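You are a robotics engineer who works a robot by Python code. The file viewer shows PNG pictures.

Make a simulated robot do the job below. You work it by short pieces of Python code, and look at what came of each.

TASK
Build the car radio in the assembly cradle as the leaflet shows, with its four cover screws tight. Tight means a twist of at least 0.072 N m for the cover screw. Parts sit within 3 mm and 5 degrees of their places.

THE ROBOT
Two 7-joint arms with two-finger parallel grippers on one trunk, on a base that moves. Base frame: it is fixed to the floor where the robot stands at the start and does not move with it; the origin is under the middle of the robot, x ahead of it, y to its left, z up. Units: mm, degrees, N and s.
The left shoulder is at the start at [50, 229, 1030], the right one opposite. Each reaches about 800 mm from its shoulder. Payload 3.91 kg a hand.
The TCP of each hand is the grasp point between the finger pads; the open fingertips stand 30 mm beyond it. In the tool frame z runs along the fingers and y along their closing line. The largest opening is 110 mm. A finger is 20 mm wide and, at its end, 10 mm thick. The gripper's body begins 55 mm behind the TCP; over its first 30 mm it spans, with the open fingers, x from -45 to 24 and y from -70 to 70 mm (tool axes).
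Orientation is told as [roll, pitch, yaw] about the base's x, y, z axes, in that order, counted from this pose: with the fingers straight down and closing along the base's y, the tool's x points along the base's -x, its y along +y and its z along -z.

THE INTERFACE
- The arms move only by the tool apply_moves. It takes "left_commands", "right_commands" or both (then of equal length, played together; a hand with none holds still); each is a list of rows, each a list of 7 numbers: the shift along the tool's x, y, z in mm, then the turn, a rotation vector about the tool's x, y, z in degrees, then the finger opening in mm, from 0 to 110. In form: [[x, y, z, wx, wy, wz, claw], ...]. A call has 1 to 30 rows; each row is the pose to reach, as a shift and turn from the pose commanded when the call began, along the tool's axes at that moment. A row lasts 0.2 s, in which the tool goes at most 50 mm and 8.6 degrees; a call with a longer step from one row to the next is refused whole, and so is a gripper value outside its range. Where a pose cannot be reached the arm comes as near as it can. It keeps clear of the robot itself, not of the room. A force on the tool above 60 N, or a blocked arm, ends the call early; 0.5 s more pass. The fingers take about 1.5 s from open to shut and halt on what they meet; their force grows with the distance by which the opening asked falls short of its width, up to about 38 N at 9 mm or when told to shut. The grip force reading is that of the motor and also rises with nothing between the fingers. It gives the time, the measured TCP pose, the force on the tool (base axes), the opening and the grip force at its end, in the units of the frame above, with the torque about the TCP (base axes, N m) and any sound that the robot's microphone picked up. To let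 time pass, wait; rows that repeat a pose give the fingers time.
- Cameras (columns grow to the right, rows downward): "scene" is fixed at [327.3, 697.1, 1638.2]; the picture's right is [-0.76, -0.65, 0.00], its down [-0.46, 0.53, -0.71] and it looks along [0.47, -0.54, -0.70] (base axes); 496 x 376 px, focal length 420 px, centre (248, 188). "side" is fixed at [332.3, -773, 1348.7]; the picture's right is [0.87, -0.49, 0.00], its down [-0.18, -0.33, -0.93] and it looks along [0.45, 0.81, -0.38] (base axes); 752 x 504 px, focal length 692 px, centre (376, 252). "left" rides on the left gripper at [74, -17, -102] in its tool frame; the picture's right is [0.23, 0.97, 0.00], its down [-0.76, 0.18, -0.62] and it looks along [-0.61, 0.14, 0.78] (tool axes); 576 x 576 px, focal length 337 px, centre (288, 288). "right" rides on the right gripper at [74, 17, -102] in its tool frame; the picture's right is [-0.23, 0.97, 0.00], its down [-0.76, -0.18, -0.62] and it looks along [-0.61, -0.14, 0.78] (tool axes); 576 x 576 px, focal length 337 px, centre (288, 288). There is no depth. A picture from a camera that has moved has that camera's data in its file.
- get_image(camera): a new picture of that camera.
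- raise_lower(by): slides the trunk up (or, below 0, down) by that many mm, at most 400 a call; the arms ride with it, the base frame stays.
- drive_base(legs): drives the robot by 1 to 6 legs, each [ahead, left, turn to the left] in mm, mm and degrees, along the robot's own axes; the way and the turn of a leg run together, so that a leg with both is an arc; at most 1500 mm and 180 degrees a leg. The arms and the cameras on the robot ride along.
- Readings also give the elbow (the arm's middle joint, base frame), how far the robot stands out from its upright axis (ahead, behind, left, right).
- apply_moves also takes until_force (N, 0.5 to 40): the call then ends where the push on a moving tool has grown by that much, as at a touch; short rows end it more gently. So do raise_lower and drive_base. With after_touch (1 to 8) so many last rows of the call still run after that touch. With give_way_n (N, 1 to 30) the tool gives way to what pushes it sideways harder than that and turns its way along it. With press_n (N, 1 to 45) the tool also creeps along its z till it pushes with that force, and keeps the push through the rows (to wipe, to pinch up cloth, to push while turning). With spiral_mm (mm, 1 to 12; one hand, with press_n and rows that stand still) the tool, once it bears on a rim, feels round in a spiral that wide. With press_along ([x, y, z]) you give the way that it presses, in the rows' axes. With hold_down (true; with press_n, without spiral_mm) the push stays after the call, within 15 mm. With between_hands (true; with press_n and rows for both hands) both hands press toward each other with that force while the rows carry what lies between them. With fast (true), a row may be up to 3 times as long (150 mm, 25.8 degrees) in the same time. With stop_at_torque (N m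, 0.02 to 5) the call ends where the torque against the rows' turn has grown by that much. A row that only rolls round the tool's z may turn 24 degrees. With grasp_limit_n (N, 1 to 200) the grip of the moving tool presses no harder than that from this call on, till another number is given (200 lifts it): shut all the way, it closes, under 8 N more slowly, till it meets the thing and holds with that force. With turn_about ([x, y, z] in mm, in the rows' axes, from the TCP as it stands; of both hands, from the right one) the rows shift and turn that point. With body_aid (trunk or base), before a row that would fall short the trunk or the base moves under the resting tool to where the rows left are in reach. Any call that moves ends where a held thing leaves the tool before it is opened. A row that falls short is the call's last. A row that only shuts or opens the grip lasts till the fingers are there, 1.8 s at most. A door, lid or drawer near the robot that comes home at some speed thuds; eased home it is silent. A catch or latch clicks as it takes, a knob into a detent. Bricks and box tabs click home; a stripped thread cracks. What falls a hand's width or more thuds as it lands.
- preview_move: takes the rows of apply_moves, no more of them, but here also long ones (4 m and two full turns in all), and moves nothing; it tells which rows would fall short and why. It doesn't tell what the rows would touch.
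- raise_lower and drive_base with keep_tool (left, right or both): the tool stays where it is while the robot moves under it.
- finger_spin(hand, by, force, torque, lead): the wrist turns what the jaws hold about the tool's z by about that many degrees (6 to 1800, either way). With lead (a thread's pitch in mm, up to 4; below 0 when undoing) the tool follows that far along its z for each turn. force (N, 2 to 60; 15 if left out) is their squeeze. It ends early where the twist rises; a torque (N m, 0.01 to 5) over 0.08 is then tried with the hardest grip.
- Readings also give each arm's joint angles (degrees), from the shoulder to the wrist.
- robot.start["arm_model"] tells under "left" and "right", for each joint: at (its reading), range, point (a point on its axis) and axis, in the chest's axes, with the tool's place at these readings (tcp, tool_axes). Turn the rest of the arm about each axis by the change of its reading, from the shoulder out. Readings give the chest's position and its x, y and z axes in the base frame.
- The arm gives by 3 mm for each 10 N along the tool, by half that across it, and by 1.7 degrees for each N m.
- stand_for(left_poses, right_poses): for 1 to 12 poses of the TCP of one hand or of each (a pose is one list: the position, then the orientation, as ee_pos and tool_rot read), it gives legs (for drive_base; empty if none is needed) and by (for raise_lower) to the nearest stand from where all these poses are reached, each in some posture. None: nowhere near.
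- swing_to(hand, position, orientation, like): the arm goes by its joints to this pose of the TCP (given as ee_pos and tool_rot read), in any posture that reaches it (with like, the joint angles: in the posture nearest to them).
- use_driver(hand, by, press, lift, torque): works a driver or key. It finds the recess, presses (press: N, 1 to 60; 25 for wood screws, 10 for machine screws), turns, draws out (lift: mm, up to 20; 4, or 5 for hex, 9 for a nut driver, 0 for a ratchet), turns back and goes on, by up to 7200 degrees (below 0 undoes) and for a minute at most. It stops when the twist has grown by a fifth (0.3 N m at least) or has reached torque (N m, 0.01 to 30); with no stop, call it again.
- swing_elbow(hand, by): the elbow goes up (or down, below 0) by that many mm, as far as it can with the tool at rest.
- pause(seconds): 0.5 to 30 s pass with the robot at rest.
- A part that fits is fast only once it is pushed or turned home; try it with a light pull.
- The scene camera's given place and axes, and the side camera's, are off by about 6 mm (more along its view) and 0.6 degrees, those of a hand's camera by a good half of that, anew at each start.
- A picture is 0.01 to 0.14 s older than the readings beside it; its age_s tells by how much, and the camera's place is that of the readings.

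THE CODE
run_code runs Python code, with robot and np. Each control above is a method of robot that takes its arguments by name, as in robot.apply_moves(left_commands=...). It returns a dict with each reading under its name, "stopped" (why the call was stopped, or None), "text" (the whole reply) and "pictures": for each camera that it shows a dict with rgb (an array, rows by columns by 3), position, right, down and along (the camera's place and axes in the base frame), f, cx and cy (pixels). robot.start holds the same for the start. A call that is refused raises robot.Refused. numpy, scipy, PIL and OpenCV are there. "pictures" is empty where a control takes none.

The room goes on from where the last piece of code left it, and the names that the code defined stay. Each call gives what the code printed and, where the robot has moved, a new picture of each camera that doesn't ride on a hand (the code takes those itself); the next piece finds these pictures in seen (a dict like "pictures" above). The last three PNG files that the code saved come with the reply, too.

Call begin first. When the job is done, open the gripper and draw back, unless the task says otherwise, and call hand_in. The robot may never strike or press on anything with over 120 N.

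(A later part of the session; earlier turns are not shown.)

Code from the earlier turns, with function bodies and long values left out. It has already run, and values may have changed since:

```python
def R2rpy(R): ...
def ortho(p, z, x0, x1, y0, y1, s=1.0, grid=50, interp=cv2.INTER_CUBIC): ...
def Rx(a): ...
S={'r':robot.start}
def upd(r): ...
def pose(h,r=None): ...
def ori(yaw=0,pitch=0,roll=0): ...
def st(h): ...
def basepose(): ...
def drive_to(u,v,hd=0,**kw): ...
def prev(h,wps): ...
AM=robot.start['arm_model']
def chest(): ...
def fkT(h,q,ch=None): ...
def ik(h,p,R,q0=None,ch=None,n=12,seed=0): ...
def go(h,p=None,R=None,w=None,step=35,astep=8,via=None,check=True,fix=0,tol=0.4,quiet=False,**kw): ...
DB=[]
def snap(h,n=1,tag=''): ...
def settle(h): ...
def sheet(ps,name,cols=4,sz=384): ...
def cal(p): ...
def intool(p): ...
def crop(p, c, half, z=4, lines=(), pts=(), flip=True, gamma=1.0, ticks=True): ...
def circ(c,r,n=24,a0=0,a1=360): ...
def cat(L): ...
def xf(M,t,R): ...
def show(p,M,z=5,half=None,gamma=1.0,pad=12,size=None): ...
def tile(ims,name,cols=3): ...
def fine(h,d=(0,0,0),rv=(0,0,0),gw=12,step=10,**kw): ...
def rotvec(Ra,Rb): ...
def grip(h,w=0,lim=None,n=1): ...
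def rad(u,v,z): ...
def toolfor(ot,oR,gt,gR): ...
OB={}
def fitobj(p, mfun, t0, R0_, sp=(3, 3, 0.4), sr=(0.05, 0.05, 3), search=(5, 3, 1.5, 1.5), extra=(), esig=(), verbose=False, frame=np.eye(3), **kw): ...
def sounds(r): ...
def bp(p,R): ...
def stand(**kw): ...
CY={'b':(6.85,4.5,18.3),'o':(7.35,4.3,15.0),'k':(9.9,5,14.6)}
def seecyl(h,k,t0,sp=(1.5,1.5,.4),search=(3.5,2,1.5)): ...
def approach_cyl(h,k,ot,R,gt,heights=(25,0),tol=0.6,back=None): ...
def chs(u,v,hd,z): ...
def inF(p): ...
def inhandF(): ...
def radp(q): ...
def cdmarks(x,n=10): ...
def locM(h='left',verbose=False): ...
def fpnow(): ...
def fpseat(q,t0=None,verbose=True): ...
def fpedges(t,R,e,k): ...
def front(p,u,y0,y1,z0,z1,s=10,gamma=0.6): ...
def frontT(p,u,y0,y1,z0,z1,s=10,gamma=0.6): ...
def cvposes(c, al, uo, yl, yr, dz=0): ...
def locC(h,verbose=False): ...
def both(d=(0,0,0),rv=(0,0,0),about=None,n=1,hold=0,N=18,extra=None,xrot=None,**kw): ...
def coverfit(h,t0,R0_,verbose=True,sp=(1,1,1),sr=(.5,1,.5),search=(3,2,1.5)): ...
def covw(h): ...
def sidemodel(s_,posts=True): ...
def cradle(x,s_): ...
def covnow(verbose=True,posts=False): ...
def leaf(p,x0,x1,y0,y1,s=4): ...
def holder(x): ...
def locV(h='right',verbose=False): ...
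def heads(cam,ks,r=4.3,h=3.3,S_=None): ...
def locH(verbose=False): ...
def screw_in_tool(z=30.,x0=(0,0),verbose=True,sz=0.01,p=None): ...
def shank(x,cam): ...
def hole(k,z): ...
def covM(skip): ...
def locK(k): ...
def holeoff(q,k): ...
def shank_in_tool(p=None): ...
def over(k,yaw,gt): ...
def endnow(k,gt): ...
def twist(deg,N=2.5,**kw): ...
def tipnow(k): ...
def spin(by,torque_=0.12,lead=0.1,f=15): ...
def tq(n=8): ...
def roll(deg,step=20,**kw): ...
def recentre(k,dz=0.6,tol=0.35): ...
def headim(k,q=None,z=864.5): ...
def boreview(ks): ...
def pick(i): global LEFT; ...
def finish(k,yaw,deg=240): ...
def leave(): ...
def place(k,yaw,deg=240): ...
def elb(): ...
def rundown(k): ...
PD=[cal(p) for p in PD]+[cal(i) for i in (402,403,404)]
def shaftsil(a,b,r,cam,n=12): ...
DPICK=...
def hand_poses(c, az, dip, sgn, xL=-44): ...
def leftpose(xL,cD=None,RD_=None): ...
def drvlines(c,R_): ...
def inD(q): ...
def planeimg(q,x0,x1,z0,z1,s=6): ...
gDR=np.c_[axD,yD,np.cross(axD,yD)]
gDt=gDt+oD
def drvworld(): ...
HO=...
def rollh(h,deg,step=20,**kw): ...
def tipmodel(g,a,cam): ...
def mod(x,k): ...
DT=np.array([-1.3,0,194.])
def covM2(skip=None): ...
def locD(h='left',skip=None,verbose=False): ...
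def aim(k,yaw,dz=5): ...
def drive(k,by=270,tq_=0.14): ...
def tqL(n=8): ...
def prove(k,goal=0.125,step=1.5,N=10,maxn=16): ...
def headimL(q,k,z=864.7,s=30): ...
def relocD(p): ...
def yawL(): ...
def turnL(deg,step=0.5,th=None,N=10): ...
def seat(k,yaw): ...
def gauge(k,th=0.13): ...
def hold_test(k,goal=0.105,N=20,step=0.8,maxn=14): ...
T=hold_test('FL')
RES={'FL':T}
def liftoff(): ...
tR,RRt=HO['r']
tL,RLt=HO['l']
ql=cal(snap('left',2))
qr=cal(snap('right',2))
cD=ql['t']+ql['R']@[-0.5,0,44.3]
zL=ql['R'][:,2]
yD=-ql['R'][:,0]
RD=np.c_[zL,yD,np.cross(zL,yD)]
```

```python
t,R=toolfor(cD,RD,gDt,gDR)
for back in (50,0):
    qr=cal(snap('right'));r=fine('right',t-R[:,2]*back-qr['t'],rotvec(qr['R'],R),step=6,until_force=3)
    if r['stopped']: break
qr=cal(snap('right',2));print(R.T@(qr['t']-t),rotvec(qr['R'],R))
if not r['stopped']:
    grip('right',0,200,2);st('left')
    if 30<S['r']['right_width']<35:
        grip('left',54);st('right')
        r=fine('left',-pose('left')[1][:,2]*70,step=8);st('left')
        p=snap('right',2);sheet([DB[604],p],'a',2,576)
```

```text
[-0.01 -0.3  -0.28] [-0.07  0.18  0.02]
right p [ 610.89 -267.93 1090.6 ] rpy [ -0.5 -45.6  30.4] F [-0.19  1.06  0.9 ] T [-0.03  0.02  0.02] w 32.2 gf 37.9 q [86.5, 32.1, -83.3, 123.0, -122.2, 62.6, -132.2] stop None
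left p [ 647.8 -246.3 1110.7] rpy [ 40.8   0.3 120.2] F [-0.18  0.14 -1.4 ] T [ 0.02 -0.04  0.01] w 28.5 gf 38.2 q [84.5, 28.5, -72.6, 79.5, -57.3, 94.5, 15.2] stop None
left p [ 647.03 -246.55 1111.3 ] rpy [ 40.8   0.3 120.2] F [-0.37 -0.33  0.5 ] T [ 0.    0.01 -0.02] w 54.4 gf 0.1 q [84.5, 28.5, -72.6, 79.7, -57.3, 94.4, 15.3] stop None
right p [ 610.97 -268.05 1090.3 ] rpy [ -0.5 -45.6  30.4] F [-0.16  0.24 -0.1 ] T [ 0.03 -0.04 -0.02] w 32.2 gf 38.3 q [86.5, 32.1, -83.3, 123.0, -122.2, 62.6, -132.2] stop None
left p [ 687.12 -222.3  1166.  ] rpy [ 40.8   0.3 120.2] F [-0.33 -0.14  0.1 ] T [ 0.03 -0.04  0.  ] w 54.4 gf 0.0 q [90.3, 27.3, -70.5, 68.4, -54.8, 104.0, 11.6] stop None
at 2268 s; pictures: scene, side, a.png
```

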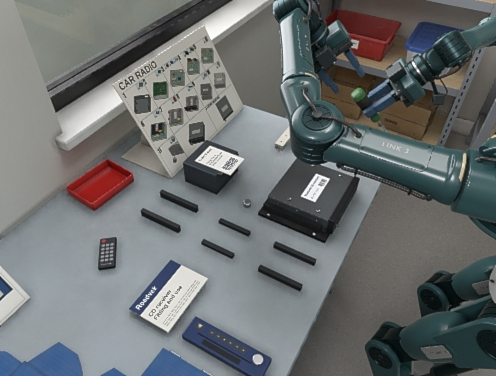

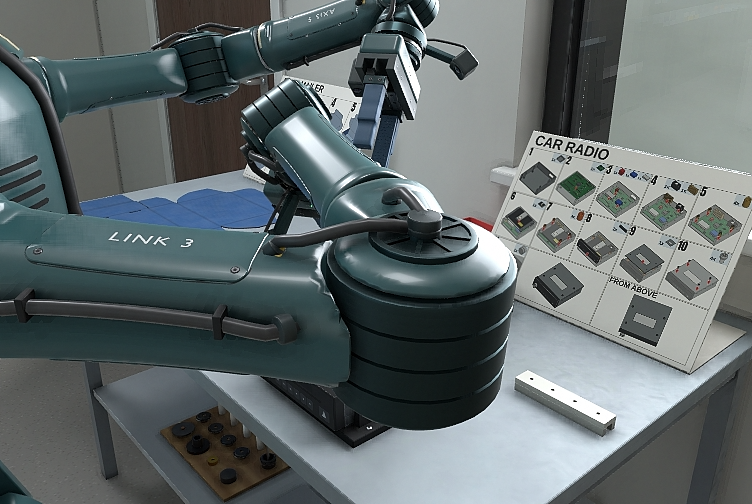

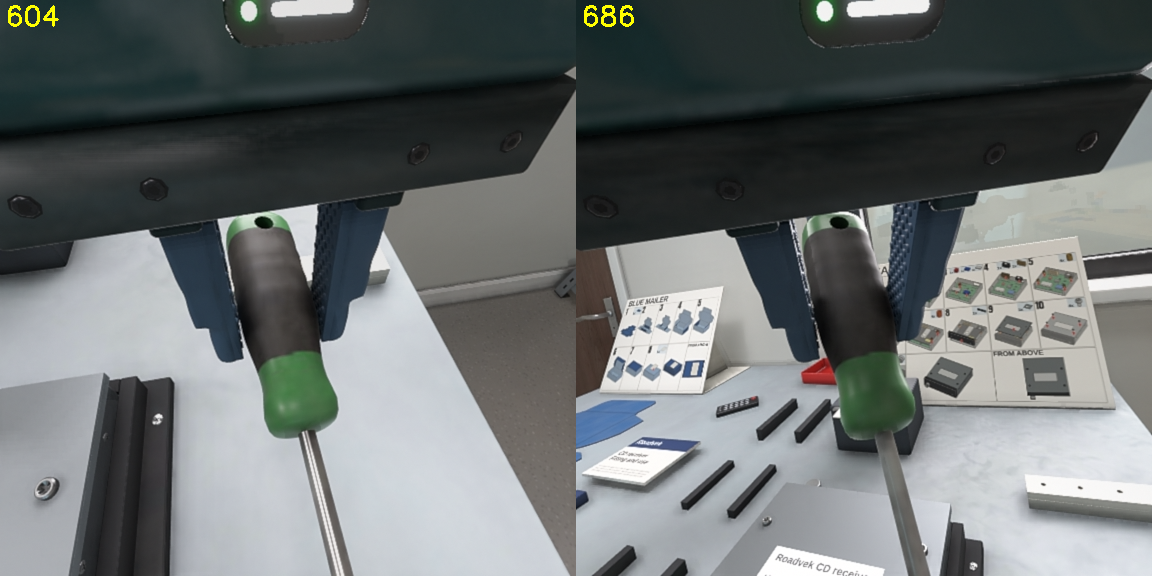

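```python
go('left',[720,-60,1140],ori(90),w=38);go('left',[700,30,1100],ori(60))
go('right',[600,-420,1060],ori(-5))
drive_to(250,-150,0)
upd(robot.raise_lower(by=float(1165-chest()[0][2])));st('left');st('right')
go('right',DPICK[0]+[0,0,45],DPICK[1],via=[(DPICK[0]+[0,0,140],DPICK[1])]);settle('right')
q=cal(snap('right'));fine('right',DPICK[0]+[0,0,5]-q['t'],rotvec(q['R'],DPICK[1]),until_force=3)
r=fine('right',(0,0,-8),step=0.6,until_force=2.5);q=cal(snap('right'));print(q['t']-DPICK[0])
if r['stopped']:
    r=grip('right',50);sounds(r);r=fine('right',(0,0,70),step=10);sounds(r)
    p=cal(snap('right',2));tile([ortho(p,815,690,850,-395,-320,4.2,10),ortho(PD[0],815,690,850,-395,-320,4.2,10)],'a')
```

```text
left p [ 719.83  -61.08 1137.8 ] rpy [-0.1  0.1 89.9] F [0.63 0.59 0.1 ] T [-0.01 -0.02 -0.01] w 38.3 gf 0.1 q [99.4, 51.4, -81.4, 98.3, -81.7, 104.8, -22.3] stop None
left p [ 700.68   31.63 1102.  ] rpy [-0.1 -0.4 60.1] F [-1.67 -0.17 -0.2 ] T [ 0.04 -0.03  0.03] w 38.3 gf 0.0 q [94.4, 68.8, -80.2, 108.9, -84.2, 102.6, -60.0] stop None
right p [ 598.87 -420.67 1059.7 ] rpy [ 0.   0.4 -5. ] F [ 0.06  0.29 -0.8 ] T [-0.01 -0.02 -0.01] w 32.6 gf 38.4 q [92.3, 33.5, -85.9, 97.4, -87.1, 95.3, -130.2] stop None
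base [ 242.37 -154.35   -0.1 ] None
left p [ 665.63  181.62 1055.5 ] rpy [-0.1 -0.2 79.3] F [ 0.29  0.45 -0.5 ] T [-0.03  0.01 -0.01] w 38.3 gf 0.0 q [94.1, 68.8, -80.2, 108.9, -84.4, 102.6, -59.8] stop None
right p [ 716.17 -277.53 1014.  ] rpy [ 0.1  0.2 14.1] F [0.22 0.06 1.2 ] T [ 0.01 -0.03 -0.02] w 32.6 gf 37.7 q [92.2, 33.5, -86.0, 97.5, -87.4, 95.0, -130.1] stop None
right p [ 759.11 -349.44  877.1 ] rpy [ 0.  -0.2  3. ] F [-0.04 -0.71 -0.4 ] T [ 0.03 -0.03  0.01] w 32.6 gf 37.7 q [78.9, 38.4, -91.5, 86.4, -98.4, 80.9, -134.4] stop None
STOP stopped in row 10 (right hand): the force on the tool changed by as much as was asked; the commanded pose now lies on the row's line, as far along as the tool got
[ 1.02 -0.22  0.1 ]
right p [ 761.56 -350.95  833.5 ] rpy [-0.2  0.2  3. ] F [-0.2  -0.47  0.5 ] T [0.03 0.03 0.02] w 50.2 gf 0.0 q [74.8, 36.4, -93.0, 82.3, -100.7, 76.9, -135.7] stop None
[]
[]
at 2285 s; pictures: scene, side, a.png
```

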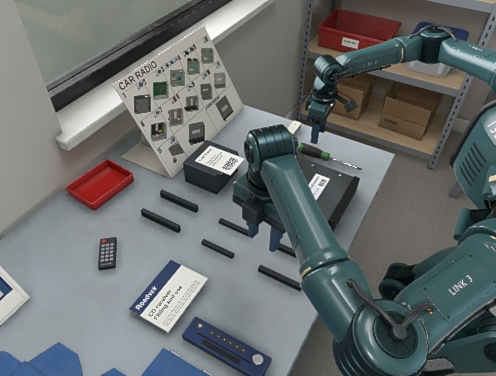

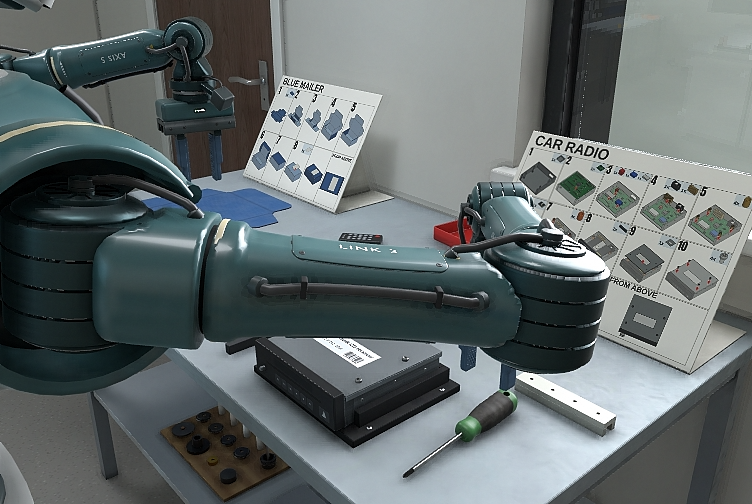

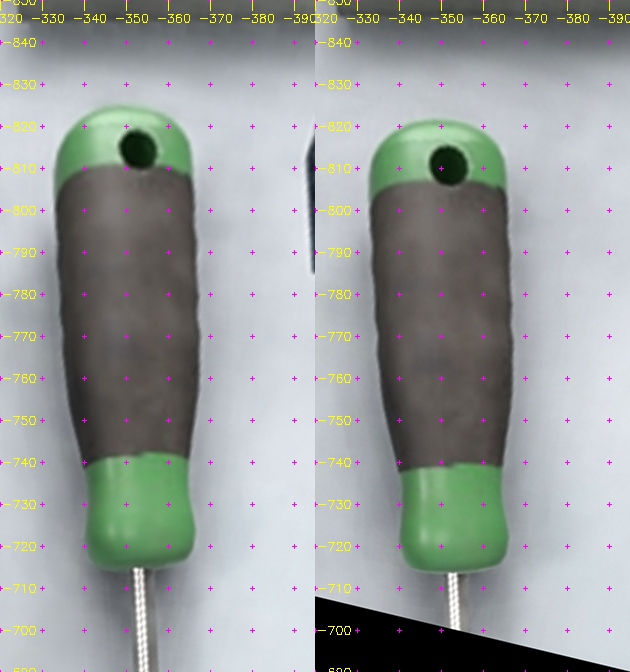

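```python
import inspect
print(pose('left'),pose('right'),basepose())
print(CY['k'],OB['knob'])
```

```text
(array([ 665.55,  181.73, 1055.1 ]), array([[-0.19, -0.98,  0.  ],
       [-0.98,  0.19,  0.  ],
       [-0.  , -0.  , -1.  ]])) (array([ 760.79, -350.69,  903.2 ]), array([[-1.  , -0.05, -0.  ],
       [-0.05,  1.  , -0.  ],
       [ 0.  , -0.  , -1.  ]])) [ 242.29 -154.23   -0.1 ]
(9.9, 5, 14.6) [836.55 -66.73   9.87   5.    14.61]
at 2285 s; pictures: none, as the robot has not moved
```

```python
p0,R_=pose('right')
r=go('right',[p0[0],p0[1],1010],R_)
print(pose('right'),chest())
```

```text
right p [ 761.93 -349.6  1012.6 ] rpy [-0.2  0.2  3. ] F [ 0.1  -0.02  0.2 ] T [0.   0.01 0.02] w 50.2 gf 0.0 q [90.9, 38.7, -84.7, 87.9, -89.5, 96.2, -133.9] stop None
(array([ 761.93, -349.6 , 1012.6 ]), array([[-1.  , -0.05, -0.  ],
       [-0.05,  1.  , -0.  ],
       [ 0.  , -0.  , -1.  ]])) (array([ 248.98, -152.93, 1166.3 ]), array([[ 1.,  0., -0.],
       [-0.,  1., -0.],
       [ 0.,  0.,  1.]]))
at 2286 s; pictures: scene, side
```

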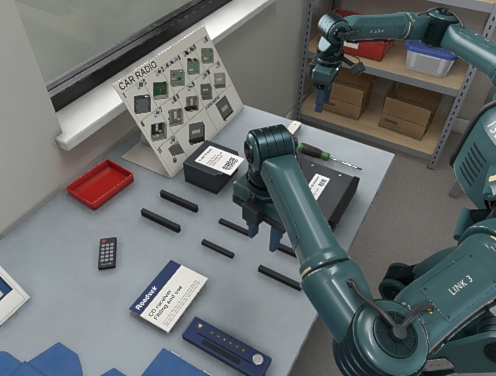

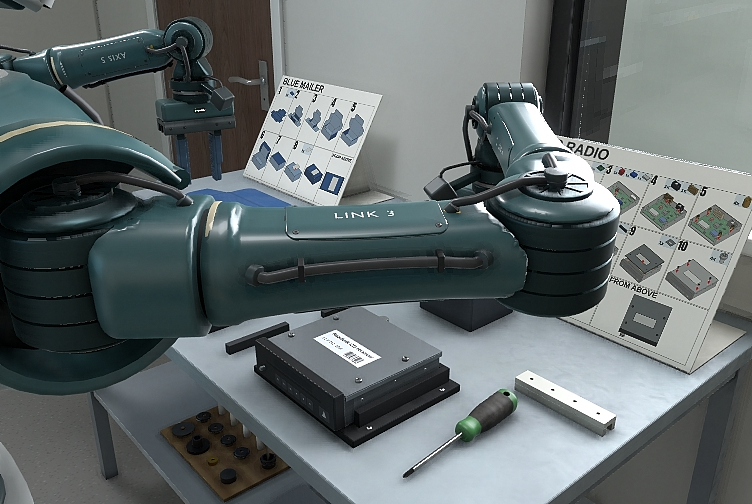

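```python
RK=ori(90,30)
bT=np.array([-.5,0,np.sqrt(3)/2])
GK=np.array([-4,0,30.])+5.0*bT     # knob base centre in the tool frame
KT=np.array([836.55,-66.73,801.0])
tp=KT-RK@GK;print(GK,tp)
r=go('left',tp+[0,0,70],RK,w=40,via=[([tp[0],tp[1]+40,1020],RK)])
settle('left')
p,t=seecyl('left','k',KT,search=(5,3,1.5))
tile([p['rgb'][::-1,::-1].copy(),show(p,S['M'],size=576)],'a',2)
```

```text
[-6.5   0.   34.33] [836.55 -55.19 833.98]
left p [833.64 -57.71 902.7 ] rpy [-0.2 29.9 89.8] F [-1.04 -0.1  -0.3 ] T [-0.03  0.02  0.02] w 40.3 gf 0.0 q [74.5, 26.0, -79.7, 61.9, -78.2, 70.0, -60.5] stop None
k [836.95 -66.36 800.92] [-0.45 -0.05] n 38 med 0.14
at 2290 s; pictures: scene, side, a.png
```

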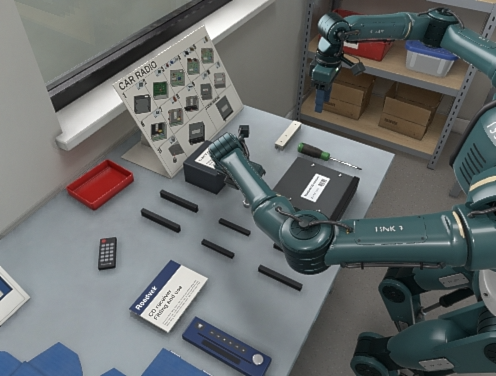

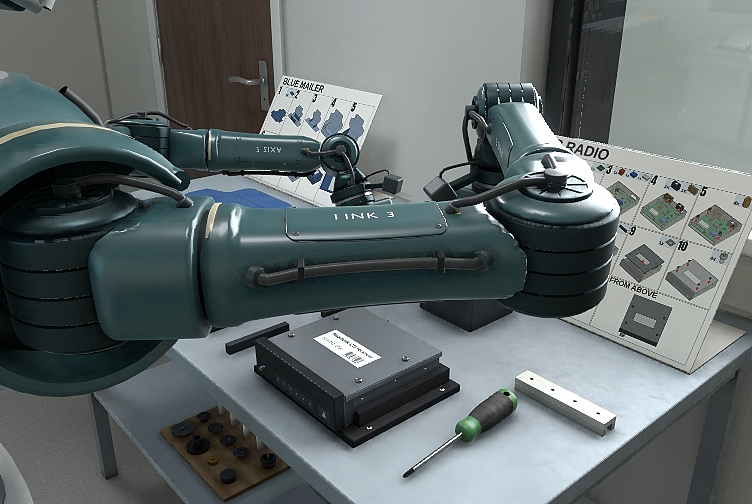

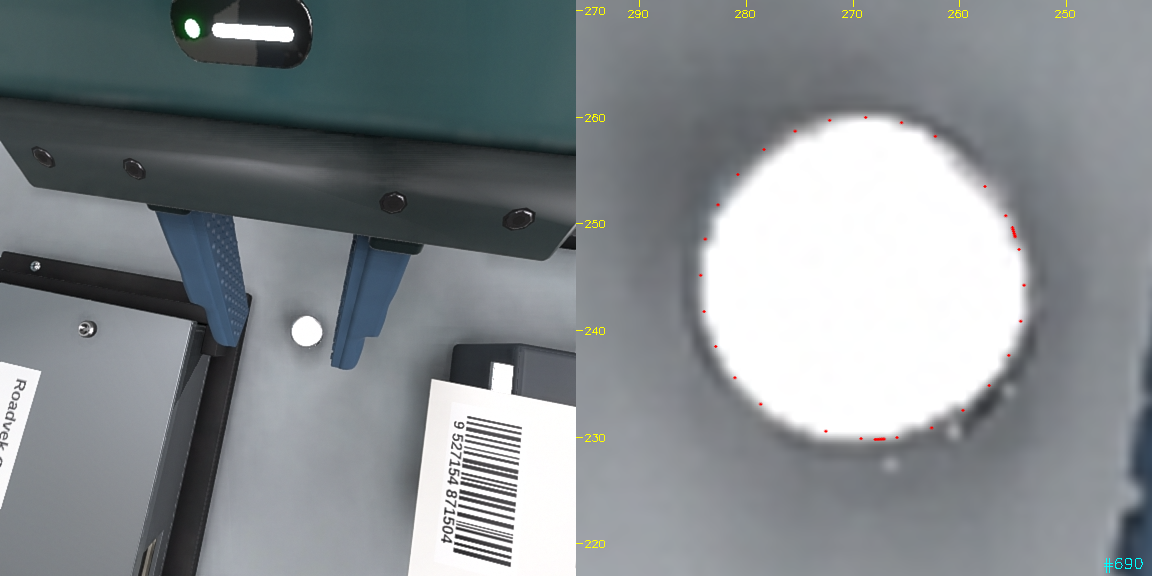

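```python
p,ot=approach_cyl('left','k',[836.8,-66.5,801.0],RK,GK,heights=(25,6))
st('left')
tile([p['rgb'][::-1,::-1].copy(),show(p,S['M'],size=576)],'a',2)
```

```text
k [836.95 -66.35 800.92] [-0.46 -0.05] n 38 med 0.13
k [837.03 -65.74 800.89] [-0.49 -0.09] n 38 med 0.14
left over [  0.01  -0.88 -19.03] [-0.  0.  0.]
left p [836.41 -55.11 839.  ] rpy [-0.2 29.8 89.8] F [ 0.65 -0.33  0.2 ] T [0.02 0.04 0.01] w 40.3 gf 0.0 q [69.0, 22.7, -80.2, 54.1, -78.9, 65.9, -67.3] stop None
at 2293 s; pictures: scene, side, a.png
```

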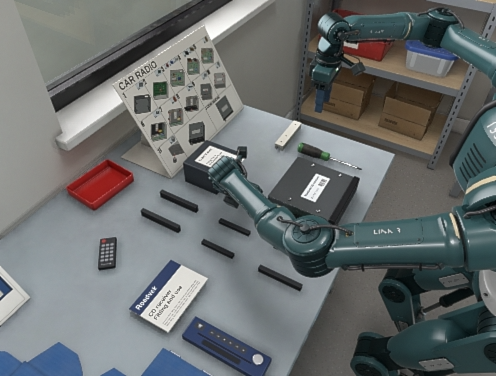

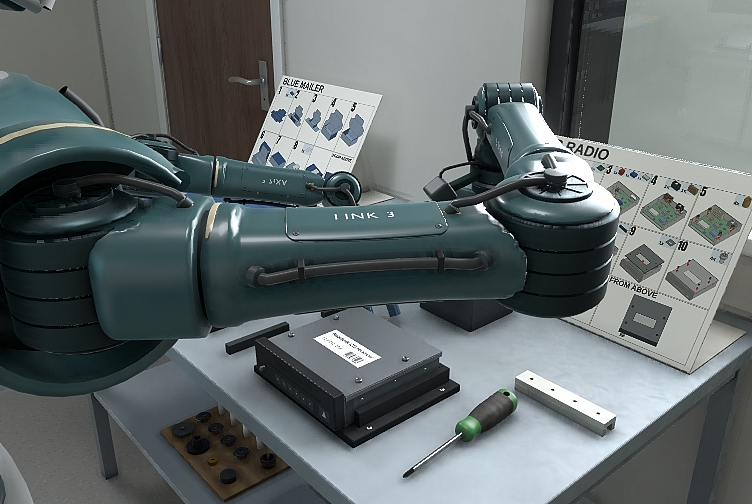

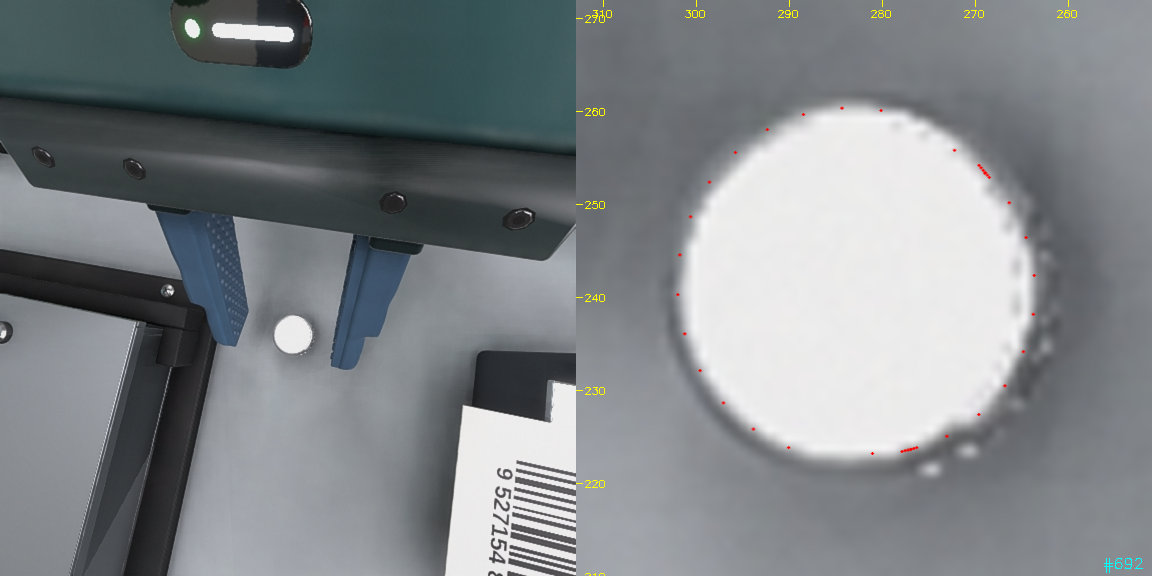

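```python
p,ot=seecyl('left','k',[837,-66.1,801.0]);ot[2]=801
e=ot-RK@GK-p['t'];print(e)
r=fine('left',e,until_force=3,step=2)
p,ot=seecyl('left','k',[837,-66.1,801.0]);ot[2]=801
print('g',p['R'].T@(ot-p['t']),'corner z',(p['t']+p['R']@[-10,0,30])[2]);st('left')
PK,OK_=p,ot
tile([p['rgb'][::-1,::-1].copy(),show(p,S['M'],size=576,half=70)],'a',2)
```

```text
k [836.59 -66.68 800.88] [-0.48 -0.1 ] n 38 med 0.16
[ 0.31  0.62 -5.26]
k [836.37 -66.79 800.87] [-0.51 -0.11] n 38 med 0.13
g [-6.68 -0.33 33.94] corner z 802.7642081109342
left p [836.33 -55.5  833.9 ] rpy [-0.1 29.8 89.8] F [ 0.75  0.16 -0.3 ] T [-0.03 -0.01 -0.03] w 40.3 gf 0.0 q [68.5, 22.4, -80.2, 53.4, -78.9, 65.6, -67.8] stop None
at 2294 s; pictures: scene, side, a.png
```

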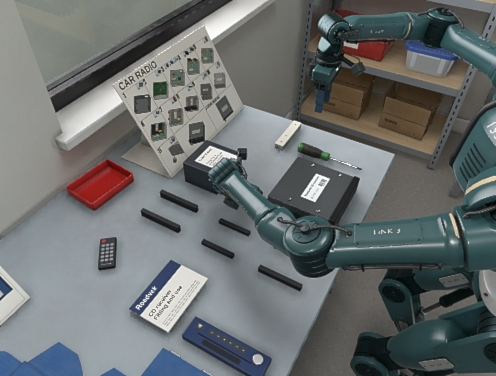

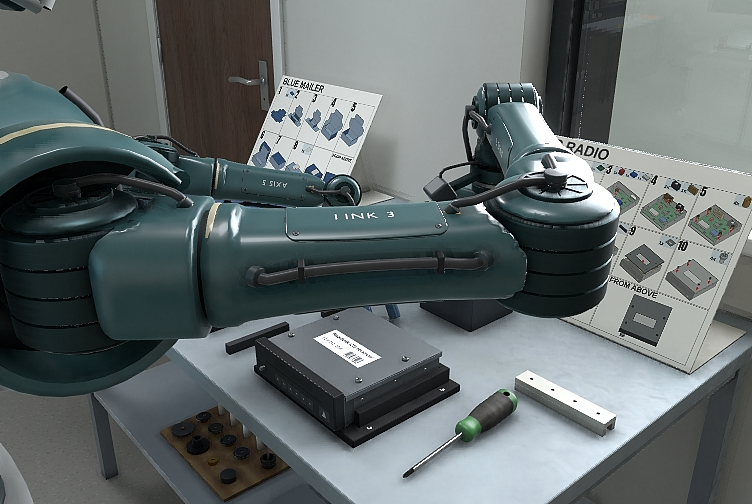

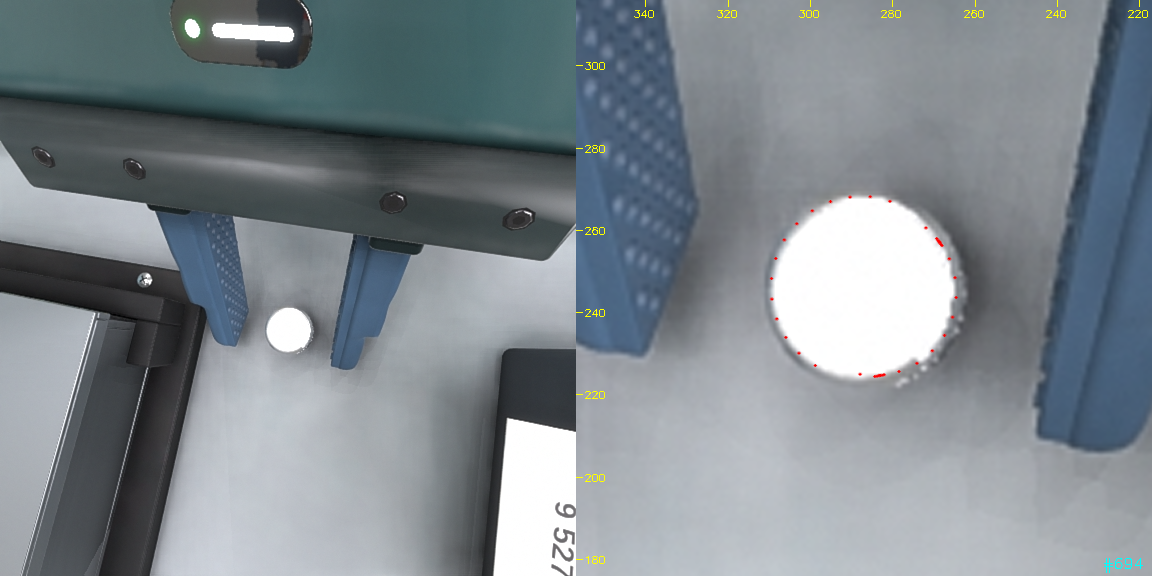

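```python
def ktop(p,t0,R0_,sp=(1.5,1.5,.05),search=(3,1.5,1.5),r0=9.3,rs=.3):
    f=lambda t,R,e,k:xf(cat([circ([0,0,14.6],r0+e[0],40,0,351)]),np.array(t,float),R)
    t,R=fitobj(p,f,t0,R0_,sp=sp,sr=(.01,.01,.01),extra=(0,),esig=(rs,),search=search,frame=R0_,usemask=False)
    return t,R,r0+S['x'][6]
t,_,r_=ktop(PK,OK_,np.eye(3));print(t,r_,S['fit']['n'],S['fit']['med'],'g',PK['R'].T@(t-PK['t']))
grip('left',26,15)
r=grip('left',0,15,n=2)
q=intool(snap('left'))
GKR=RK.T.copy()
t,_,r_=ktop(q,GK,GKR);print('in hand',t,r_,S['fit']['n'],S['fit']['med'])
a=show(q,S['M'],size=576,half=70)
r=fine('left',[0,0,25],step=5);st('left')
q=intool(snap('left'))
t,_,r_=ktop(q,t,GKR);print('in hand',t,r_,S['fit']['n'],S['fit']['med'])
tile([a,show(q,S['M'],size=576,half=70)],'a',2)
```

```text
[836.63 -66.87 801.  ] 9.419762247626446 40 0.1794330568456 g [-6.62 -0.59 33.97]
left p [836.25 -54.36 834.9 ] rpy [-0.2 29.9 89.8] F [-0.06  0.22 -0.7 ] T [ 0.    0.   -0.01] w 28.4 gf 0.1 q [68.5, 22.5, -80.2, 53.5, -78.8, 65.7, -67.9] stop None
left p [836.15 -54.34 834.9 ] rpy [-0.1 29.9 89.8] F [-0.   -1.02  0.1 ] T [ 0.03 -0.03 -0.01] w 20.3 gf 13.1 q [68.5, 22.5, -80.2, 53.5, -78.8, 65.7, -67.9] stop None
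in hand [-6.09 -0.1  34.57] 9.393562264738472 40 0.22298447588066908
left p [837.8  -55.29 860.5 ] rpy [-0.2 29.9 89.8] F [-0.73 -0.57 -0.2 ] T [ 0.02 -0.    0.02] w 20.3 gf 12.9 q [70.7, 23.7, -79.9, 56.2, -78.7, 67.5, -65.4] stop None
in hand [-6.09 -0.14 34.57] 9.384221667377266 40 0.23173840486520986
at 2297 s; pictures: scene, side, a.png
```

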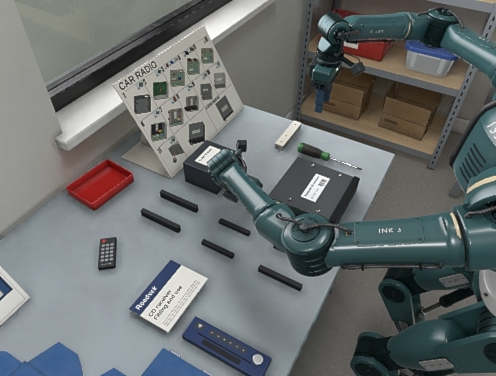

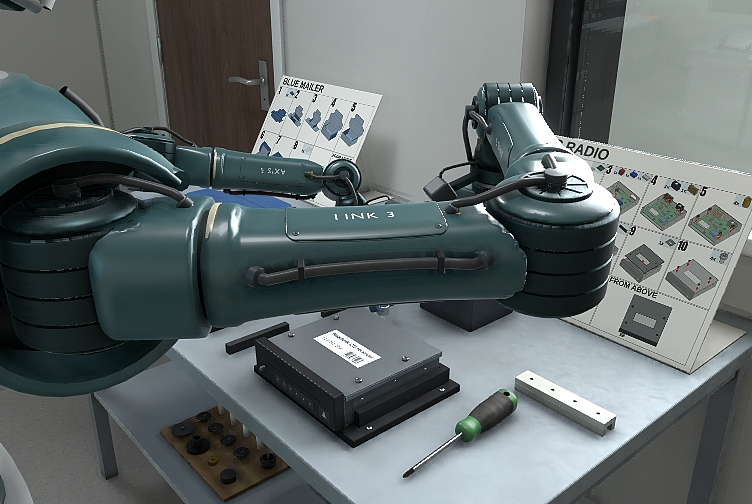

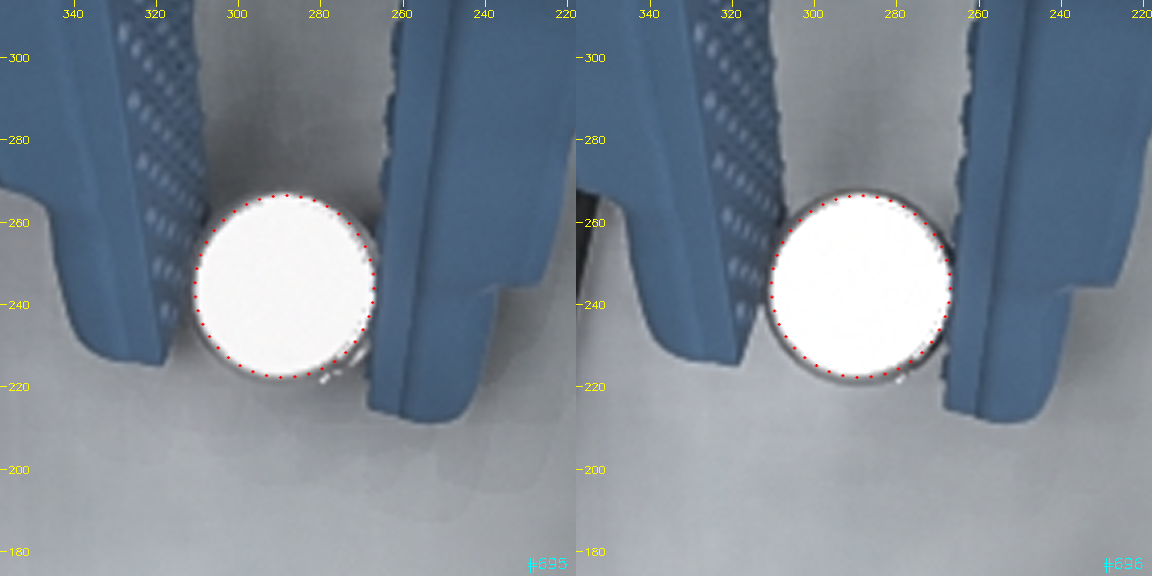

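```python
GK=t.copy()
p0,_=pose('left')
r=go('left',[p0[0]-60,p0[1]+20,1000],RK,via=[([p0[0],p0[1],930],None)])
RI=ori(0,-60);SH=rad(-90.3,68.8,834.2);print(SH)
TI=SH-RI@GK;print(TI)
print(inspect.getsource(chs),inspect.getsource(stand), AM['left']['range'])
for (u,v) in [(0,-230),(30,-230),(60,-230),(0,-300),(60,-300),(0,-150),(-50,-230)]:
  for z in (1166,1050):
    out=ik('left',TI+[-20,0,0],RI,ch=chs(u,v,0,z),n=10)
    print(u,v,z,len(out),[ (np.round(q).astype(int).tolist(),np.round(e).astype(int).tolist()) for q,e in out[:2]])
```

```text
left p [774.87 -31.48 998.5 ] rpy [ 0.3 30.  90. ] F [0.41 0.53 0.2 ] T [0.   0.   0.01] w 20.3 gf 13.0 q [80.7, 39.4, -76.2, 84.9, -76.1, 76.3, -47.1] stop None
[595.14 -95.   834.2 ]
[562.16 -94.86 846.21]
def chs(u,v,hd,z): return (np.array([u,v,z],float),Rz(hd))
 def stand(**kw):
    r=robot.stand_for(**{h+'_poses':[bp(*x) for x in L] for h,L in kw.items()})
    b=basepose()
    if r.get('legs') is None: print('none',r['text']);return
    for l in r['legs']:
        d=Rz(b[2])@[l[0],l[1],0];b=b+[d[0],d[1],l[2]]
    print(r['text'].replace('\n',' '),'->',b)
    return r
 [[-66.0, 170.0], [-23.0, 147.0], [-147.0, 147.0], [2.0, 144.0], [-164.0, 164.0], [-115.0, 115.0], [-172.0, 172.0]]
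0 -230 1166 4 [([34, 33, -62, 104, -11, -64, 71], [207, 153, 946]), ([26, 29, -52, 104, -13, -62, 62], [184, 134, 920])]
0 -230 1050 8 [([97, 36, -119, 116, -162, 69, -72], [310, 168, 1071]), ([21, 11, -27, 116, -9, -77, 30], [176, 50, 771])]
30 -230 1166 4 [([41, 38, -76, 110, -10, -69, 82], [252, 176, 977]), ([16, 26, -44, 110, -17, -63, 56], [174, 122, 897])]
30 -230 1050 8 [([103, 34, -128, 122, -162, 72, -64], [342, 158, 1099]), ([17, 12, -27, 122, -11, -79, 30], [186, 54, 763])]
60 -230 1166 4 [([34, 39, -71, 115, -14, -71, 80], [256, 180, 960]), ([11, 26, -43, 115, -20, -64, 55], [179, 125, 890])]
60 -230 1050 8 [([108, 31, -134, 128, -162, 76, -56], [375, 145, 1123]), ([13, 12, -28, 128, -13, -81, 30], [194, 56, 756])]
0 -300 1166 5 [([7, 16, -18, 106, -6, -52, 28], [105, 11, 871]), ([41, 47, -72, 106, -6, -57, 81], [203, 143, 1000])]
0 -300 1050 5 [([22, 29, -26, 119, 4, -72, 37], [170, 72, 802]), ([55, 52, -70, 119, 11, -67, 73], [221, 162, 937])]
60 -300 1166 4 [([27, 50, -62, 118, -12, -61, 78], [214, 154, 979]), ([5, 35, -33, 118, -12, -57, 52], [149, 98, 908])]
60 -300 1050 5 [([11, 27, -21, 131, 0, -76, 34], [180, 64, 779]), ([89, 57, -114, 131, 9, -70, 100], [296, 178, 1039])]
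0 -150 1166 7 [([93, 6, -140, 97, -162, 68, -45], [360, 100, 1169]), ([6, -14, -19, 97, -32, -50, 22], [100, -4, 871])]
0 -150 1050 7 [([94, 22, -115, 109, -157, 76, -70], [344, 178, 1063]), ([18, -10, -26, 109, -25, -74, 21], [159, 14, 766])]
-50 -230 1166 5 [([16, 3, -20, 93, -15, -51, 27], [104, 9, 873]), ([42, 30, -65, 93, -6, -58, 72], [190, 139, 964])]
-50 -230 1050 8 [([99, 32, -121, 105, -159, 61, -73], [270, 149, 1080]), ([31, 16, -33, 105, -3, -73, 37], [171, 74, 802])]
at 2299 s; pictures: scene, side
```

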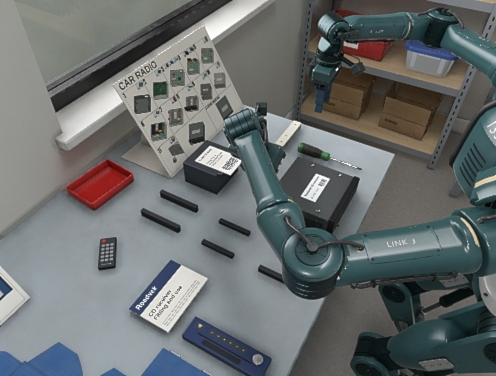

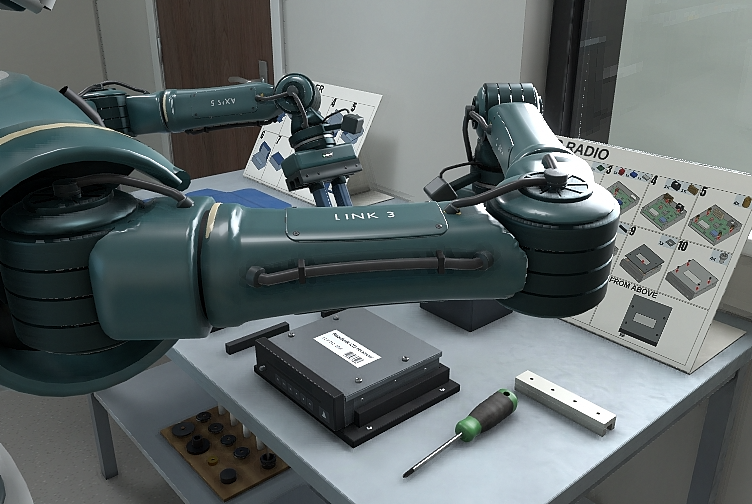

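```python
p0,R_=pose('right')
r=go('right',[700,-430,1040],ori(-10))
r=go('left',[800,20,1020],ori(45,0))
r=drive_to(30,-215,0)
st('left');st('right');print(chest())
out=ik('left',[540,-60,1000],RI,n=20)
for q,e in out: print(np.round(q),np.round(e))
```

```text
right p [ 699.4  -432.07 1040.  ] rpy [  0.3  -0.1 -10. ] F [ 0.2  -0.04  0.4 ] T [ 0.04 -0.02  0.  ] w 50.2 gf 0.1 q [92.6, 57.3, -81.5, 103.5, -86.0, 99.8, -123.5] stop None
left p [ 802.34   15.72 1020.  ] rpy [ 0.3 -0.4 45.4] F [ 0.06 -0.73 -0.1 ] T [0.   0.   0.01] w 20.3 gf 13.7 q [92.2, 29.9, -85.1, 75.0, -90.1, 96.5, -89.4] stop None
base [  35.22 -210.82   -0.4 ] None
left p [ 588.06  -44.21 1019.8 ] rpy [ 0.2  0.  44.7] F [ 0.43 -0.39  0.9 ] T [ 0.01  0.03 -0.02] w 20.3 gf 12.9 q [92.2, 30.0, -85.0, 74.8, -89.7, 96.6, -89.9] stop None
right p [ 484.89 -489.6  1039.1 ] rpy [ -0.1   0.  -10.2] F [ 0.02 -0.92 -0.9 ] T [ 0.03  0.01 -0.01] w 50.2 gf 0.0 q [92.7, 56.9, -81.7, 103.2, -86.1, 100.0, -123.4] stop None
(array([  34.42, -210.25, 1164.8 ]), array([[ 1.  ,  0.01, -0.  ],
       [-0.01,  1.  , -0.  ],
       [ 0.  ,  0.  ,  1.  ]]))
[ 106.   41. -123.  127. -158.   73.  -71.] [ 325.  208. 1221.]
[ 22.  16. -27. 127.  -5. -87.  31.] [215.  95. 893.]
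[ 47.  41. -58. 127.   9. -85.  66.] [ 274.  210. 1008.]
[ 107.   41. -124.  127. -158.   72.  -70.] [ 326.  206. 1226.]
[ 32.  31. -40. 127.   3. -87.  49.] [246. 165. 943.]
[ 14.  -4. -14. 127. -13. -83.   9.] [182.  -9. 871.]
[  83.   47.  -97.  127. -162.   79.  -88.] [ 311.  231. 1135.]
[ 23.  19. -29. 127.  -4. -87.  34.] [221. 109. 900.]
[  83.   47.  -97.  127. -162.   79.  -88.] [ 311.  231. 1135.]
[ 32.  31. -40. 127.   2. -87.  49.] [246. 164. 942.]
[  83.   47.  -97.  127. -162.   79.  -88.] [ 311.  231. 1135.]
[ 30.  28. -37. 127.   1. -87.  45.] [240. 151. 930.]
[ 20.  12. -24. 127.  -7. -86.  27.] [209.  76. 885.]
at 2304 s; pictures: scene, side
```

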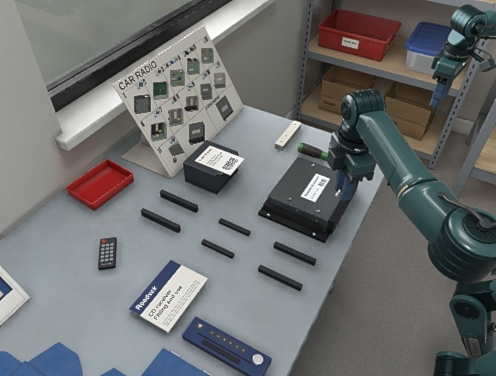

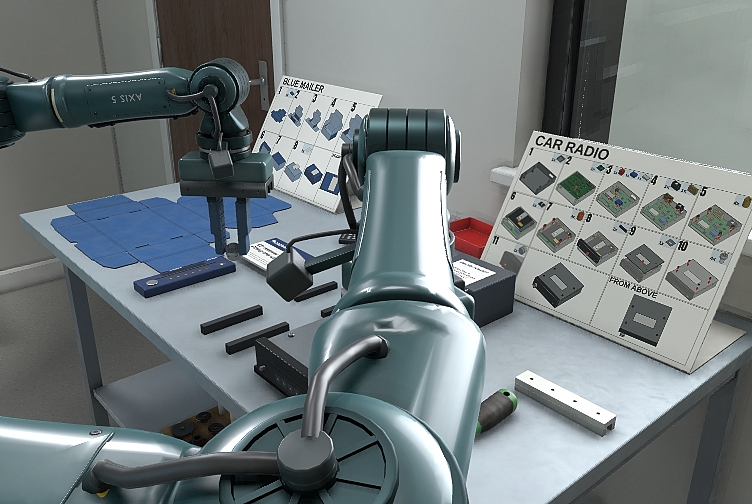

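```python
for psi in (0,20,35,50):
    R_=Rx(-psi)@RI;T_=SH-R_@GK
    out=ik('left',T_,R_,n=16)
    print(psi,T_,R2rpy(R_))
    for q,e in [o for o in out if o[0][5]>0][:3]: print('   ',np.round(q),np.round(e))
    prev('left',[(T_+[-40,0,130],R_),(T_+[-40,0,0],R_),(T_+[3,0,0],R_)])
```

```text
0 [562.16 -94.86 846.21] [  0. -60.   0.]
    [   7.    7.  -27.  106.  159.   57. -146.] [144.  45. 861.]
    [   9.   10.  -30.  106.  160.   58. -142.] [152.  61. 864.]
left hand would fall short: row 5, 6 (row 5: joint 3, 5 at its end (1 is at the shoulder); short by 43.0 mm and 0.0 degrees; another posture of the arm reaches the last pose; with body_aid the robot looks for a place from which the rows are in reach)
20 [562.16 -90.76 845.44] [-36.05 -54.47  30.64]
left hand would fall short: row 3, 4, 5, 6 (row 3: joint 5 at its end (1 is at the shoulder); short by 5.0 mm and 3.0 degrees; another posture of the arm reaches the last pose; with body_aid the robot looks for a place from which the rows are in reach)
35 [562.16 -88.   843.96] [-54.47 -45.19  44.81]
    [ 59.  44. -99. 106. 162.  48. -43.] [ 289.  220. 1042.]
    [ 59.  44. -99. 106. 162.  48. -43.] [ 289.  220. 1042.]
left hand would fall short: row 3, 4, 5, 6 (row 3: joint 5 at its end (1 is at the shoulder); short by 9.0 mm and 7.0 degrees; another posture of the arm reaches the last pose; with body_aid the robot looks for a place from which the rows are in reach)
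50 [562.16 -85.71 841.82] [-67.24 -33.83  53.  ]
    [   3.   16.  -20.  104. -162.   29. -127.] [121.  99. 867.]
    [   3.   16.  -20.  104. -162.   29. -127.] [121.  99. 867.]
    [   3.   16.  -20.  104. -162.   29. -127.] [121.  99. 867.]
every row is in reach
at 2304 s; pictures: scene, side
```

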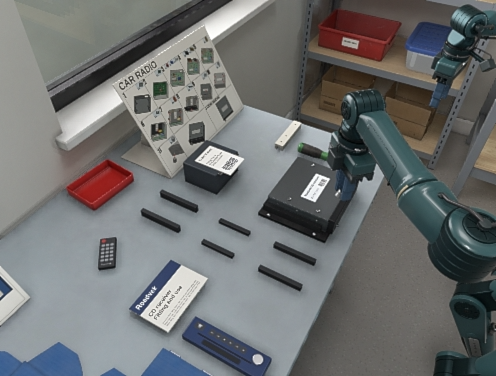

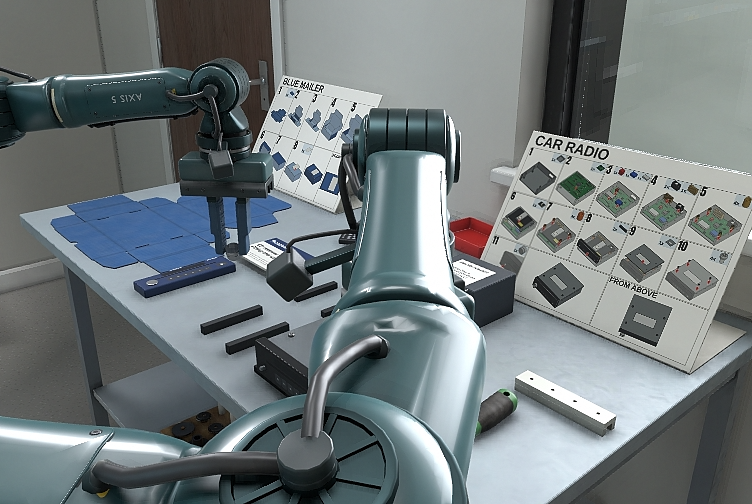

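```python
r=go('left',[600,-20,1060],ori(0,-10))
b_=bp(np.array([600,-40,1060.]),RI);print(b_)
r=upd(robot.swing_to(hand='left',position=[float(x) for x in b_[:3]],orientation=[float(x) for x in b_[3:]],like=[45,35,-55,115,5,-80,65]))
st('left')
q=intool(snap('left'))
t,_,r_=ktop(q,GK,GKR);print('in hand',t,r_,S['fit']['n'],S['fit']['med'])
tile([q['rgb'][::-1,::-1].copy(),show(q,S['M'],size=576,half=70)],'a',2)
T_=SH-RI@GK
prev('left',[([530,-60,960],RI),(T_+[-40,0,0],RI),(T_+[3,0,0],RI)]);
```

```text
left p [ 599.83  -18.73 1061.3 ] rpy [  0.2 -10.   -0. ] F [ 0.22 -0.45  0.2 ] T [-0.02  0.02  0.  ] w 20.3 gf 13.3 q [95.8, 35.5, -83.7, 81.2, -94.0, 93.4, -134.2] stop None
[596.0689983881982, 79.38355724260681, 1060.0000000000002, -7.951386703658792e-16, -59.99999999999999, 11.4]
Traceback (most recent call last):
  File "code218", line 3, in <module>
    r=upd(robot.swing_to(hand='left',position=[float(x) for x in b_[:3]],orientation=[float(x) for x in b_[3:]],like=[45,35,-55,115,5,-80,65]))
          ~~~~~~~~~~~~~~^^^^^^^^^^^^^^^^^^^^^^^^^^^^^^^^^^^^^^^^^^^^^^^^^^^^^^^^^^^^^^^^^^^^^^^^^^^^^^^^^^^^^^^^^^^^^^^^^^^^^^^^^^^^^^^^^^^^^^
Refused: it found no way there; nothing moved
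at 2305 s; pictures: scene, side
```

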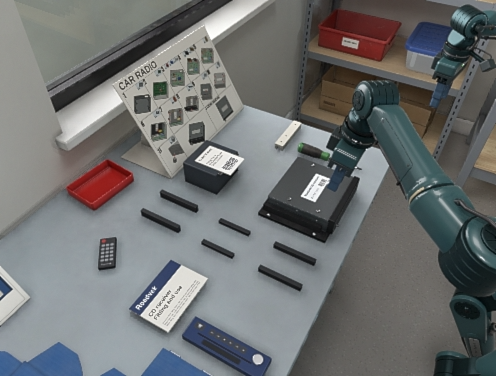

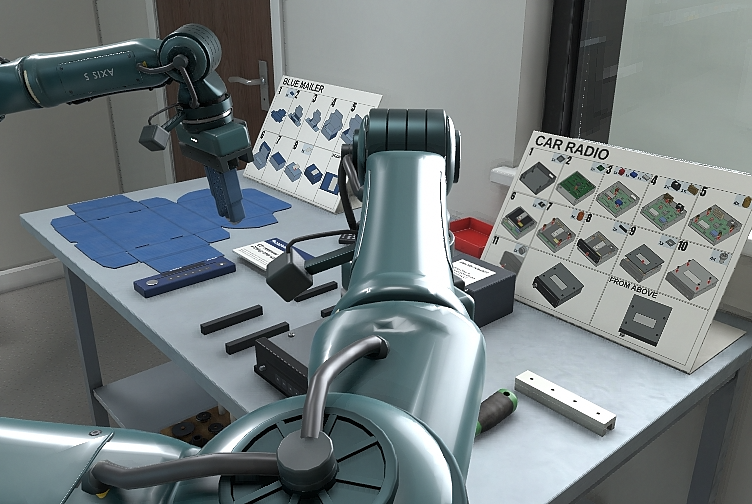

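```python
qs=np.array(S['r']['left_joint angles'],float)
out=ik('left',[600,-40,1040],RI,q0=[55,38,-65,115,10,-80,75],n=1);qg=out[0][0];print(qg)
for s_ in np.linspace(0,1,9):
    q_=qs+(qg-qs)*s_;P,R_,J=fkT('left',q_)
    print(round(s_,2),np.round(q_),np.round(P),'z',np.round(R_[:,2],2),'cam',np.round(P+R_@[74,-17,-102]),'elbow',np.round(J[3]))
```

```text
[ 49.16  36.72 -46.15 116.36  15.69 -81.87  52.62]
0.0 [  96.   36.  -84.   81.  -94.   93. -134.] [ 599.  -21. 1061.] z [ 0.17  0.   -0.98] cam [ 509.  -38. 1149.] elbow [ 349.  180. 1194.]
0.12 [  90.   36.  -79.   86.  -80.   71. -111.] [ 588. -125. 1063.] z [ 0.18 -0.49 -0.85] cam [ 505. -114. 1158.] elbow [ 350.  181. 1168.]
0.25 [ 84.  36. -74.  90. -67.  50. -87.] [ 573. -201. 1107.] z [ 0.17 -0.84 -0.52] cam [ 511. -154. 1208.] elbow [ 349.  182. 1143.]
0.38 [ 78.  36. -70.  94. -53.  28. -64.] [ 571. -231. 1169.] z [ 0.25 -0.96 -0.1 ] cam [ 539. -142. 1254.] elbow [ 345.  183. 1119.]
0.5 [ 72.  36. -65.  99. -39.   6. -41.] [ 590. -217. 1218.] z [ 0.43 -0.87  0.23] cam [ 577.  -96. 1255.] elbow [ 339.  185. 1094.]
0.62 [ 67.  36. -60. 103. -25. -16. -17.] [ 620. -173. 1228.] z [ 0.69 -0.64  0.35] cam [ 599.  -50. 1203.] elbow [ 330.  186. 1071.]
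0.75 [ 61.  36. -56. 108. -12. -38.   6.] [ 644. -120. 1192.] z [ 0.9  -0.37  0.22] cam [ 584.  -30. 1125.] elbow [ 319.  187. 1048.]
0.88 [ 55.  37. -51. 112.   2. -60.  29.] [ 641.  -74. 1121.] z [ 0.98 -0.15 -0.11] cam [ 536.  -38. 1060.] elbow [ 306.  189. 1027.]
1.0 [ 49.  37. -46. 116.  16. -82.  53.] [ 600.  -40. 1040.] z [ 0.87  0.   -0.5 ] cam [ 475.  -57. 1027.] elbow [ 291.  191. 1007.]
at 2305 s; pictures: none, as the robot has not moved
```

```python
def hop(h,q_):
    P,R_,J=fkT(h,q_);b_=bp(P,R_)
    r=upd(robot.swing_to(hand=h,position=[float(x) for x in b_[:3]],orientation=[float(x) for x in b_[3:]],like=[float(x) for x in q_]));st(h);return r
QS0=qs.copy();QG0=qg.copy()
for s_ in (0.2,0.4,0.64,0.82,1.0):
    r=hop('left',qs+(qg-qs)*s_)
    if r['stopped']: break
q=intool(snap('left'))
t,_,r_=ktop(q,GK,GKR);print('in hand',t,r_,S['fit']['n'],S['fit']['med'])
tile([q['rgb'][::-1,::-1].copy(),show(q,S['M'],size=576,half=70)],'a',2)
T_=SH-RI@GK
prev('left',[([530,-60,960],RI),(T_+[-40,0,0],RI),(T_+[3,0,0],RI)]);
```

```text
left p [ 577.68 -175.65 1085.1 ] rpy [-45.6  16.3  28.1] F [-0.22 -1.59 -0.3 ] T [-0.   -0.02  0.03] w 20.3 gf 13.0 q [86.4, 35.6, -75.6, 88.1, -72.1, 59.0, -96.6] stop None
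left p [ 572.59 -230.73 1179.1 ] rpy [-85.   77.7  20.9] F [ 0.2   0.47 -0.5 ] T [ 0.03 -0.01 -0.05] w 20.3 gf 13.1 q [80.0, 37.1, -73.8, 95.4, -41.0, 20.7, -66.9] stop None
Traceback (most recent call last):
  File "code220", line 6, in <module>
    r=hop('left',qs+(qg-qs)*s_)
  File "code220", line 3, in hop
    r=upd(robot.swing_to(hand=h,position=[float(x) for x in b_[:3]],orientation=[float(x) for x in b_[3:]],like=[float(x) for x in q_]));st(h);return r
          ~~~~~~~~~~~~~~^^^^^^^^^^^^^^^^^^^^^^^^^^^^^^^^^^^^^^^^^^^^^^^^^^^^^^^^^^^^^^^^^^^^^^^^^^^^^^^^^^^^^^^^^^^^^^^^^^^^^^^^^^^^^^^
Refused: it found no way there; nothing moved
at 2308 s; pictures: scene, side
```

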